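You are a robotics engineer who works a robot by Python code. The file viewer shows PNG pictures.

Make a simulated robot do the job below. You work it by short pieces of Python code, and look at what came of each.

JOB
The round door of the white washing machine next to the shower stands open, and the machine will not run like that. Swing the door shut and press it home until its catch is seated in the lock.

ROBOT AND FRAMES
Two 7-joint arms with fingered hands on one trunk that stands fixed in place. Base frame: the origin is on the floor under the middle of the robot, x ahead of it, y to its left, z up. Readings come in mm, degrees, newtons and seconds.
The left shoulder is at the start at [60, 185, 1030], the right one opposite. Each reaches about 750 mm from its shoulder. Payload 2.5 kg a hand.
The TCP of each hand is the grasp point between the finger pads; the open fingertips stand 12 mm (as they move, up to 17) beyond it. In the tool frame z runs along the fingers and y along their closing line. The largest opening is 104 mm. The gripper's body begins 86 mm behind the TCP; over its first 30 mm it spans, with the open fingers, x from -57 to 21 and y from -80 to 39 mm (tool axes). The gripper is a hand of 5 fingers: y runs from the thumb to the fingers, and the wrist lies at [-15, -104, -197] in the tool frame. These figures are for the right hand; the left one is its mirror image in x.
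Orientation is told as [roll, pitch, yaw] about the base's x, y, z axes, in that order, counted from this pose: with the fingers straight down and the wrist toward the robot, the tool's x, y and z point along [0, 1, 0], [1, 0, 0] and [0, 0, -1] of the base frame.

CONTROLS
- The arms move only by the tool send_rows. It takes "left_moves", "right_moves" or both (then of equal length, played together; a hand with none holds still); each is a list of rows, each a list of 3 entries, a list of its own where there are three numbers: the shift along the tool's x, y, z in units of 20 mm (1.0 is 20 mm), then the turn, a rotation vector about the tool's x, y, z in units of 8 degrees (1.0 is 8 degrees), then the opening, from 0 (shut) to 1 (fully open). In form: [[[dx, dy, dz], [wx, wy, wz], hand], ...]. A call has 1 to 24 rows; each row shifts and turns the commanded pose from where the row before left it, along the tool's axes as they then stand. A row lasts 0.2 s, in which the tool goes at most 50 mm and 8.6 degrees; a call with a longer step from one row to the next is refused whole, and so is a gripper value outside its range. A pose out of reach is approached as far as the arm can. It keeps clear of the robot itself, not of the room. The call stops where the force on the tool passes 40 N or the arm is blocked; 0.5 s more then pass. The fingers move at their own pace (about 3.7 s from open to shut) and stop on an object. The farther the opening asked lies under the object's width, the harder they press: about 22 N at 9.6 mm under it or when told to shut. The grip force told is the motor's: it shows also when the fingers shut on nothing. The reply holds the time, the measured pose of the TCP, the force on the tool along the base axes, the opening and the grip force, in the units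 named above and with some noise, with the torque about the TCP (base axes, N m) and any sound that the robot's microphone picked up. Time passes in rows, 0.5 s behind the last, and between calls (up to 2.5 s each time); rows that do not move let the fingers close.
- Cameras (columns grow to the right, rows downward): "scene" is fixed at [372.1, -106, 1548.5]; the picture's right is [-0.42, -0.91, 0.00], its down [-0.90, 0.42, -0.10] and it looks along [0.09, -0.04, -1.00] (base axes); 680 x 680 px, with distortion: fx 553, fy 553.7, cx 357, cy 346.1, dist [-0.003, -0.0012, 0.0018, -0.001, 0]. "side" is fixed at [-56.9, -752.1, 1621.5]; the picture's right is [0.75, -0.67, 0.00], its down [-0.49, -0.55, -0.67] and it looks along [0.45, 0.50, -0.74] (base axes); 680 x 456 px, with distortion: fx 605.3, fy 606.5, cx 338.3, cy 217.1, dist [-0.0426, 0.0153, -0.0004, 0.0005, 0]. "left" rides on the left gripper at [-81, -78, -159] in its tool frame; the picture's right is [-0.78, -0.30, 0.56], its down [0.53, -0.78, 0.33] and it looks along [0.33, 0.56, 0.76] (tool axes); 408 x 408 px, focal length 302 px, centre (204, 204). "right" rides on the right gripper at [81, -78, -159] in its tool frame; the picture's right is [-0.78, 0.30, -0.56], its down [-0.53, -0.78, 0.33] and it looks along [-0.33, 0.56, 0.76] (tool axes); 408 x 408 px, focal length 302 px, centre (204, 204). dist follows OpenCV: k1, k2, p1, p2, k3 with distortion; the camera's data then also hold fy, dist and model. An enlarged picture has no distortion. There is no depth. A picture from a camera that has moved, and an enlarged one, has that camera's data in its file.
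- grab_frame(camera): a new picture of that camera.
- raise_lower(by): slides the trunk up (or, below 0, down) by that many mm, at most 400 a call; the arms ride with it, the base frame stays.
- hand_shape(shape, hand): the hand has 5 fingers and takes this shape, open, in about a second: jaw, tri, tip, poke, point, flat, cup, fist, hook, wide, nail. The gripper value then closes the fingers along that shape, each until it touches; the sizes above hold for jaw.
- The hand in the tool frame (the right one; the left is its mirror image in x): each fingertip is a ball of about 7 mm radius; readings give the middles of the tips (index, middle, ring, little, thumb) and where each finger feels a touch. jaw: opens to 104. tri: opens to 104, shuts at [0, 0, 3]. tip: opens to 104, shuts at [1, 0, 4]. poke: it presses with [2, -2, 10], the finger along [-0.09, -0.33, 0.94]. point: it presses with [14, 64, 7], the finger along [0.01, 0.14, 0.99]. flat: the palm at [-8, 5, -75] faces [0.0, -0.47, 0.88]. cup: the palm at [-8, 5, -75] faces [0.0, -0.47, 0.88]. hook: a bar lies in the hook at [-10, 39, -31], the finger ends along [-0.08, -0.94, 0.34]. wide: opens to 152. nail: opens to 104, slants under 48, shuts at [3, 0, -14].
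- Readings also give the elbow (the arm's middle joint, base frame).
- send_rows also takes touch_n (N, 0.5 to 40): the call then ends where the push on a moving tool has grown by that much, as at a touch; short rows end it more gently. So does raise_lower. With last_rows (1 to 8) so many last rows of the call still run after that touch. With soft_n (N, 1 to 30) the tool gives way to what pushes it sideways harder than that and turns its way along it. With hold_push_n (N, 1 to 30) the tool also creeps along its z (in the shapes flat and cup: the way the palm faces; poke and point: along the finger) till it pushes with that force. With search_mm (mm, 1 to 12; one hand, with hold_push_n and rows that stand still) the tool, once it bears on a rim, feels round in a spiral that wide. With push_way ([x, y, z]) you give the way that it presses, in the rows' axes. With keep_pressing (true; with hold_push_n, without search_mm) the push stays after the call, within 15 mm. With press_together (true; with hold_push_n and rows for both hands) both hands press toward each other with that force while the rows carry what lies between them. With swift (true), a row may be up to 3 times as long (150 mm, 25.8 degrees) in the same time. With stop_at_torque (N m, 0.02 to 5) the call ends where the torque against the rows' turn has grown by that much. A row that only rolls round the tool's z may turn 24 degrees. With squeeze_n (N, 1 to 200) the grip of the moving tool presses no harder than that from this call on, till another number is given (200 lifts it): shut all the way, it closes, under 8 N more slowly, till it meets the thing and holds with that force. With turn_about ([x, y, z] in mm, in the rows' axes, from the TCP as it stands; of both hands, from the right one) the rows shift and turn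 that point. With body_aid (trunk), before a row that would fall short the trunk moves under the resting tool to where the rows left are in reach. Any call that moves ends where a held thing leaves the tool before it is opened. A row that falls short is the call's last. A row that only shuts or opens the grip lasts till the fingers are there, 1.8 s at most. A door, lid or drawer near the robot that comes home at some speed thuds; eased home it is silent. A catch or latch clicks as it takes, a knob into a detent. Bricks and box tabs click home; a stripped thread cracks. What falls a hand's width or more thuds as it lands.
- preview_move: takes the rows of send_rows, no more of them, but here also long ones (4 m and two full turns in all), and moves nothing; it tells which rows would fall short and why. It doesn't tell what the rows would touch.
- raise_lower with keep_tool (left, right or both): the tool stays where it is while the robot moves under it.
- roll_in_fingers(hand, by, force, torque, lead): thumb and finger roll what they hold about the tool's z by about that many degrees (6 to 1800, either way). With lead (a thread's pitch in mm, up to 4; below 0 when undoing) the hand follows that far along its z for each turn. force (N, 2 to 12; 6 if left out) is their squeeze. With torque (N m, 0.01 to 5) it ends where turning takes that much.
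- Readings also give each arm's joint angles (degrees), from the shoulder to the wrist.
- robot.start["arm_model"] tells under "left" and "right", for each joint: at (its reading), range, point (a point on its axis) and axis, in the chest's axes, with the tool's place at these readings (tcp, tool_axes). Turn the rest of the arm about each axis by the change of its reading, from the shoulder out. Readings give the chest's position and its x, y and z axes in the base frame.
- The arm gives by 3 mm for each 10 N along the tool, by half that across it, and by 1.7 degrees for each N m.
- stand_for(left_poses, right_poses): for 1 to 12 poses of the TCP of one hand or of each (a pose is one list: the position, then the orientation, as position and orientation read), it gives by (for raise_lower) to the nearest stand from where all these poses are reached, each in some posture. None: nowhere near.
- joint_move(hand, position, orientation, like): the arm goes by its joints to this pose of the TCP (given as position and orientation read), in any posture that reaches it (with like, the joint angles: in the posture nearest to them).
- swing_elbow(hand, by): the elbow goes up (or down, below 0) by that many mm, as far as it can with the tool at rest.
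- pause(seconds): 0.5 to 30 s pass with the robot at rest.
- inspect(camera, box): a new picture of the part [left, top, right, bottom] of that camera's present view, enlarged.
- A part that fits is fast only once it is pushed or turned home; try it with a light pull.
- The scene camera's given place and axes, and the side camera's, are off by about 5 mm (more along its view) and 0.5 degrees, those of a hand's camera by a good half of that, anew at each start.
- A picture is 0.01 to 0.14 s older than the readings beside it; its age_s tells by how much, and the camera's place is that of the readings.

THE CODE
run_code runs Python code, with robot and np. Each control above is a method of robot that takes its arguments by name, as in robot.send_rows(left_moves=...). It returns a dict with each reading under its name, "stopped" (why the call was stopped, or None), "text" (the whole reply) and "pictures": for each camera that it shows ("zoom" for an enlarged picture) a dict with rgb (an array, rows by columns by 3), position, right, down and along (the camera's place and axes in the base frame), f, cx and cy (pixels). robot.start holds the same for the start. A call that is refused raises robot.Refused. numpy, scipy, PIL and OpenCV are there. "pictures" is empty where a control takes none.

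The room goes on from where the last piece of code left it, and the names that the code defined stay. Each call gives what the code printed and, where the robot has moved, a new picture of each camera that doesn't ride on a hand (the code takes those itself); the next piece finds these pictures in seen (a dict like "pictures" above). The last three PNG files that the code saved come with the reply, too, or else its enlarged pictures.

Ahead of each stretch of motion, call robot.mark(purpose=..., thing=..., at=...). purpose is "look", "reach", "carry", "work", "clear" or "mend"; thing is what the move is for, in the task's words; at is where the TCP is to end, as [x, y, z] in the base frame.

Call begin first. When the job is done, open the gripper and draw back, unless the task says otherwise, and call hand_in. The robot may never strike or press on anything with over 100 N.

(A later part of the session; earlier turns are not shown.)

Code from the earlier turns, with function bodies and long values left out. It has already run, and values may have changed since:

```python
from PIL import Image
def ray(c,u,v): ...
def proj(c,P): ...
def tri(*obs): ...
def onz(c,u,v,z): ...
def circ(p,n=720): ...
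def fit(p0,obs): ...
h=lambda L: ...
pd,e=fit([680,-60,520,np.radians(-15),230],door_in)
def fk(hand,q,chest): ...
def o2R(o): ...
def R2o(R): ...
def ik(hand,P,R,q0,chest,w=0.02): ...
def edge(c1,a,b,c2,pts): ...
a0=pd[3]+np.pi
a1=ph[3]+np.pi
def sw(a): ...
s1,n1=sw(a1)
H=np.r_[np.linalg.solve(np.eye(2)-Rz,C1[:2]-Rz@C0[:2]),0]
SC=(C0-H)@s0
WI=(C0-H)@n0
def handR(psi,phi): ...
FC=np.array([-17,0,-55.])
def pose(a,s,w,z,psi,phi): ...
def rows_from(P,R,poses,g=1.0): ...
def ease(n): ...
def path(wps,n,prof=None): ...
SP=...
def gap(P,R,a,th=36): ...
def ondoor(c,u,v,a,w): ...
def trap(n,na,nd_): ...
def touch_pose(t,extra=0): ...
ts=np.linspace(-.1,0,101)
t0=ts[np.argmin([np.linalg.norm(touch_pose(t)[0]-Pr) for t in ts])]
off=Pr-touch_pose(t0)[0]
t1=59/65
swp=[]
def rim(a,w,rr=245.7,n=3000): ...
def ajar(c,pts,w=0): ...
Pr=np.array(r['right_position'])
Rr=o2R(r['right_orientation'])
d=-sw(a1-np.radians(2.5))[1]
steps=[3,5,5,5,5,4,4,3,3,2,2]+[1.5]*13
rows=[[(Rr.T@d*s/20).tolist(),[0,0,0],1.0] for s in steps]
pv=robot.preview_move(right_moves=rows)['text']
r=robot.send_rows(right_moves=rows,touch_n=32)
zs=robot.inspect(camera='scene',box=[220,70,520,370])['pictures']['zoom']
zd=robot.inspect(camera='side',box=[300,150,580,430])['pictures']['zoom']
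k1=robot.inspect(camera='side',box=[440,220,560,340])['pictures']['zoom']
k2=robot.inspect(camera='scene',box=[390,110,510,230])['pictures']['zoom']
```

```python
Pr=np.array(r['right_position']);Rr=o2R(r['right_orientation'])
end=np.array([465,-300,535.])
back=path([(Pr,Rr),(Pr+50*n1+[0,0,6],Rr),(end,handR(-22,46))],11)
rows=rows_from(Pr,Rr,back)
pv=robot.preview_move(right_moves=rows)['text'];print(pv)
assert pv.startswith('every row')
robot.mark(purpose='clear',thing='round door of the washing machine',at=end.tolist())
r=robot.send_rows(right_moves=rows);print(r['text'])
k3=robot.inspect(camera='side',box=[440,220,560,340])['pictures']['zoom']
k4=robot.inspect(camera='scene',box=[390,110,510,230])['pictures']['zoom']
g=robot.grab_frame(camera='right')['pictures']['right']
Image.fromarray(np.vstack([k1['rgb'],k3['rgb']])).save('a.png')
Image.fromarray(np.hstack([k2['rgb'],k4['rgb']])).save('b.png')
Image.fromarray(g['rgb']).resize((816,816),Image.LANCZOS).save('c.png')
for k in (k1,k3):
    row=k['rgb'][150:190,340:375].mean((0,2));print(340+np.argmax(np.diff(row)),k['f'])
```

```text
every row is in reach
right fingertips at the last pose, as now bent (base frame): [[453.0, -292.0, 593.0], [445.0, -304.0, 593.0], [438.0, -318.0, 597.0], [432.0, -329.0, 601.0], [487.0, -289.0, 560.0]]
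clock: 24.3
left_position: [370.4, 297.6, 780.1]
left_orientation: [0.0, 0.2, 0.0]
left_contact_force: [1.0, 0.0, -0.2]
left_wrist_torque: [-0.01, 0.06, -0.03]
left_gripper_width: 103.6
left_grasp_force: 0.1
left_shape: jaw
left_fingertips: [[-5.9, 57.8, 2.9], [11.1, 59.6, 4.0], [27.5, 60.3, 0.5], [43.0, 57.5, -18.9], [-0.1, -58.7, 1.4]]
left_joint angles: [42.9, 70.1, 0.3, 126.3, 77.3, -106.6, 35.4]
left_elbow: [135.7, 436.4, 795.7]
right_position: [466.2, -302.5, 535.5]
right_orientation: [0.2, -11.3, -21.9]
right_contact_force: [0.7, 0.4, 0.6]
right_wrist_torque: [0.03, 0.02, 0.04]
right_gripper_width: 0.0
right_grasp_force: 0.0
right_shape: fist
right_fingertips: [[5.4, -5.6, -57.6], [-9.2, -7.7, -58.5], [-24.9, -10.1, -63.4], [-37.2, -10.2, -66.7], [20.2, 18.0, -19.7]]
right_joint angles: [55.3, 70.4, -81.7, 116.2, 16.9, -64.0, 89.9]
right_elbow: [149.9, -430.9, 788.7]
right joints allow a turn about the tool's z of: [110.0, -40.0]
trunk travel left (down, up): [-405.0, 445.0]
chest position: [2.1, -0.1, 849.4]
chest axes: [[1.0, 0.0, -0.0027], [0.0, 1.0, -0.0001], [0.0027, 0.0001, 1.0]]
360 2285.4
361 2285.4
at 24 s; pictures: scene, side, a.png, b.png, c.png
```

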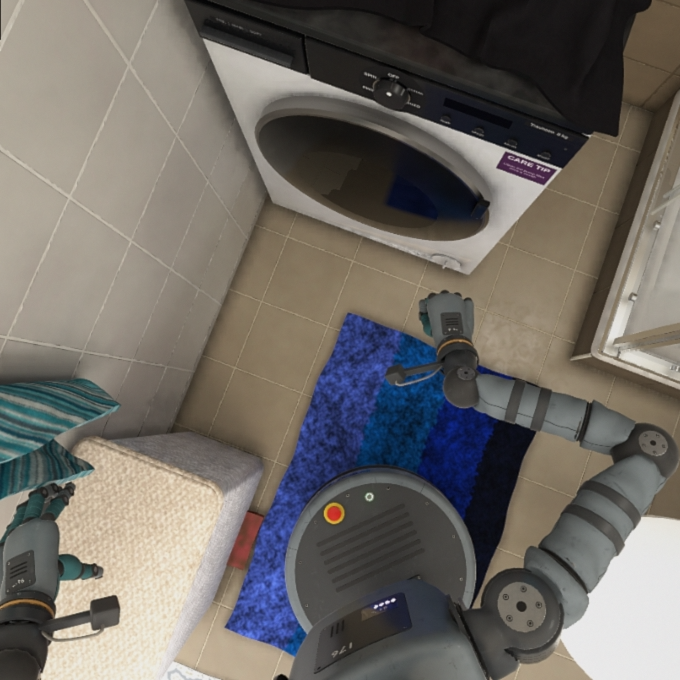

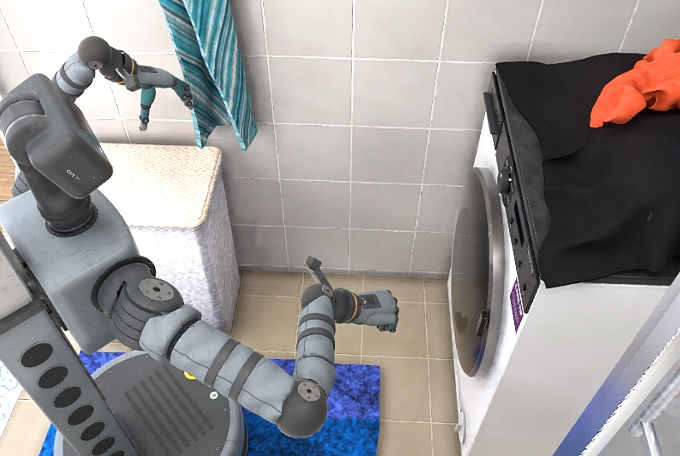

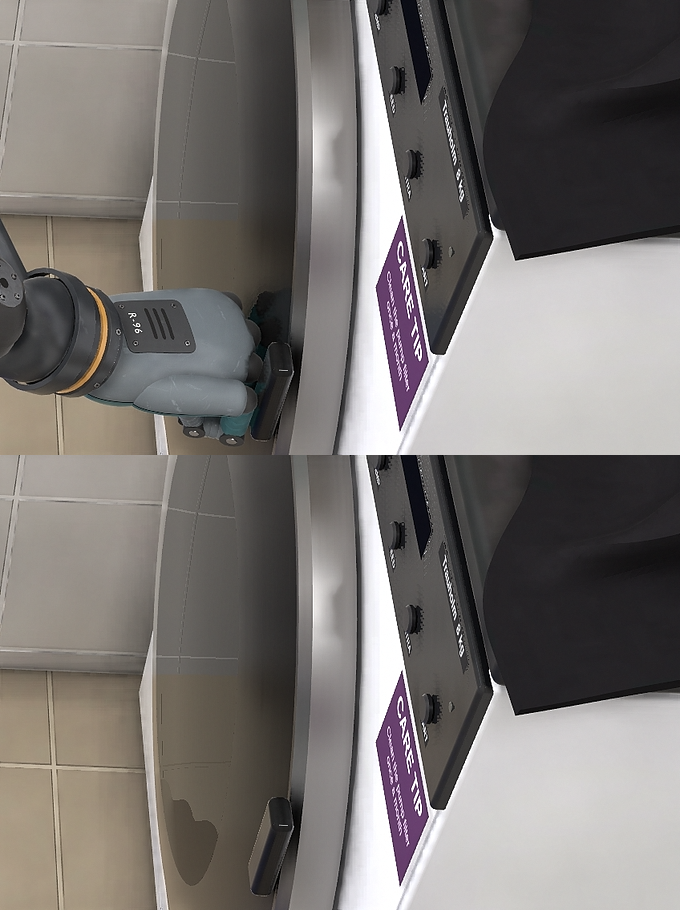

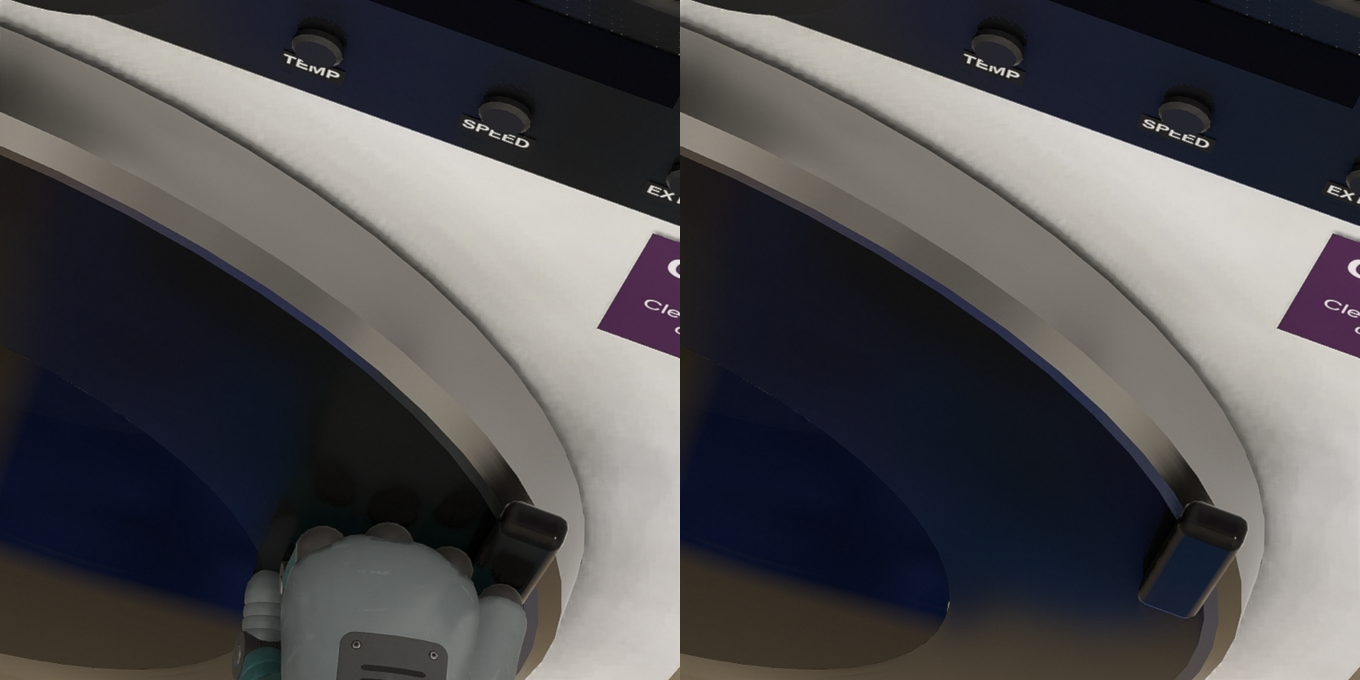

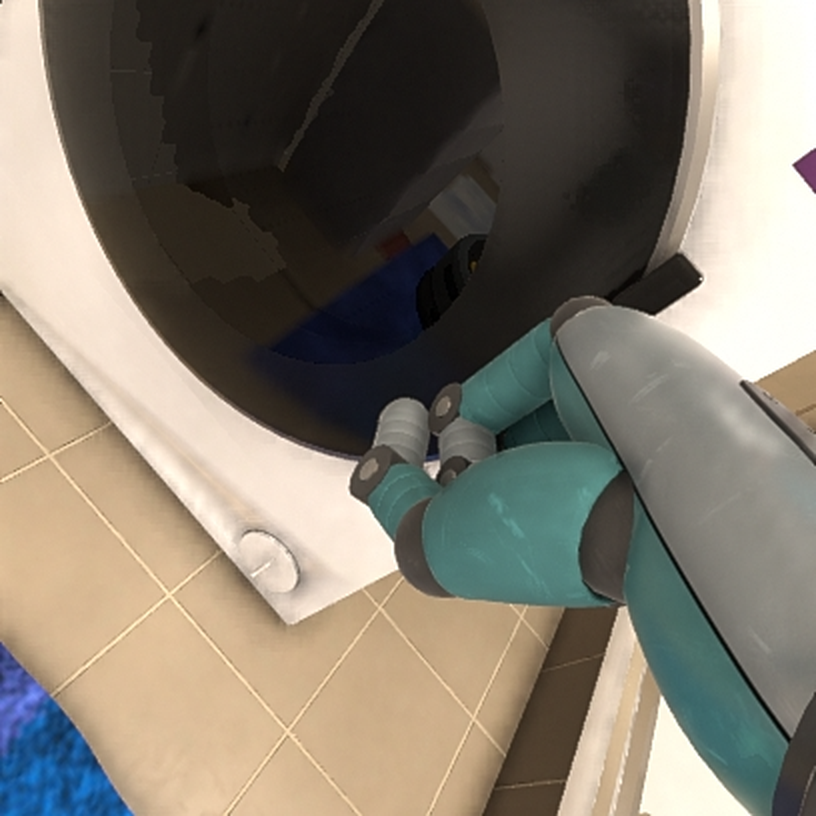

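```python
robot.mark(purpose='clear',thing='round door of the washing machine',at=end.tolist())
r=robot.hand_shape(shape='jaw',hand='right')
print(r['stopped'],r['right_gripper_width'],r['right_contact_force'],r.get('heard'))
```

```text
None 94.3 [-0.4, -0.8, -0.7] None
at 25 s; pictures: scene, side
```

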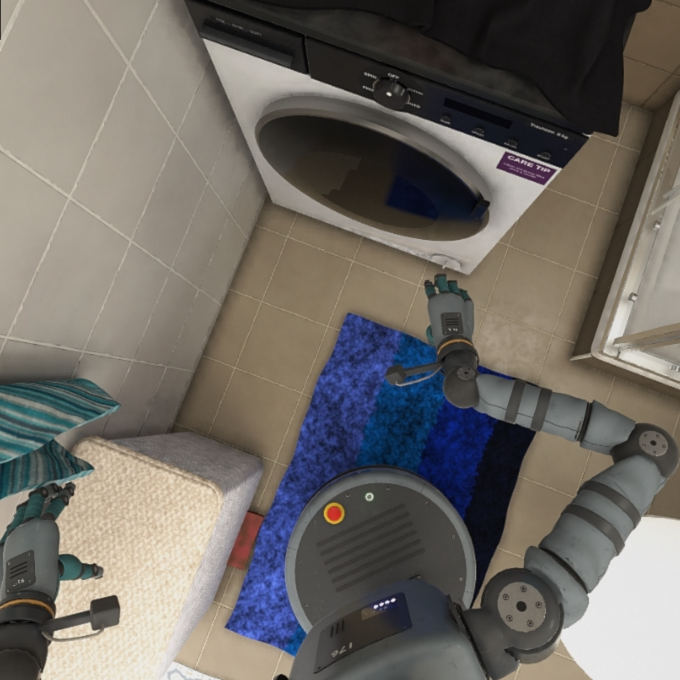

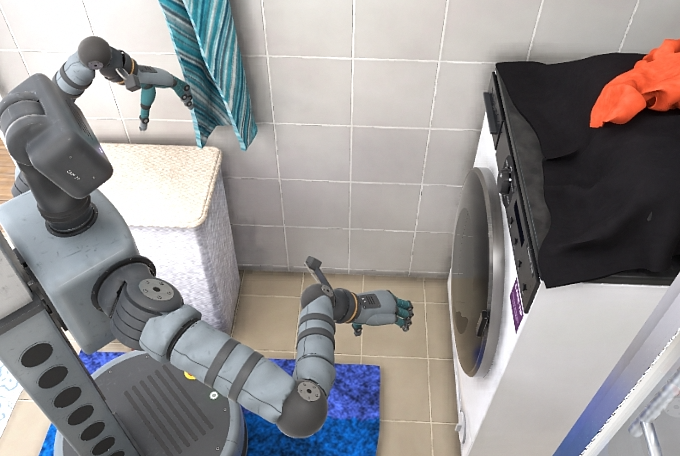

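Request:
hand_in()

```text
Handed in.
```

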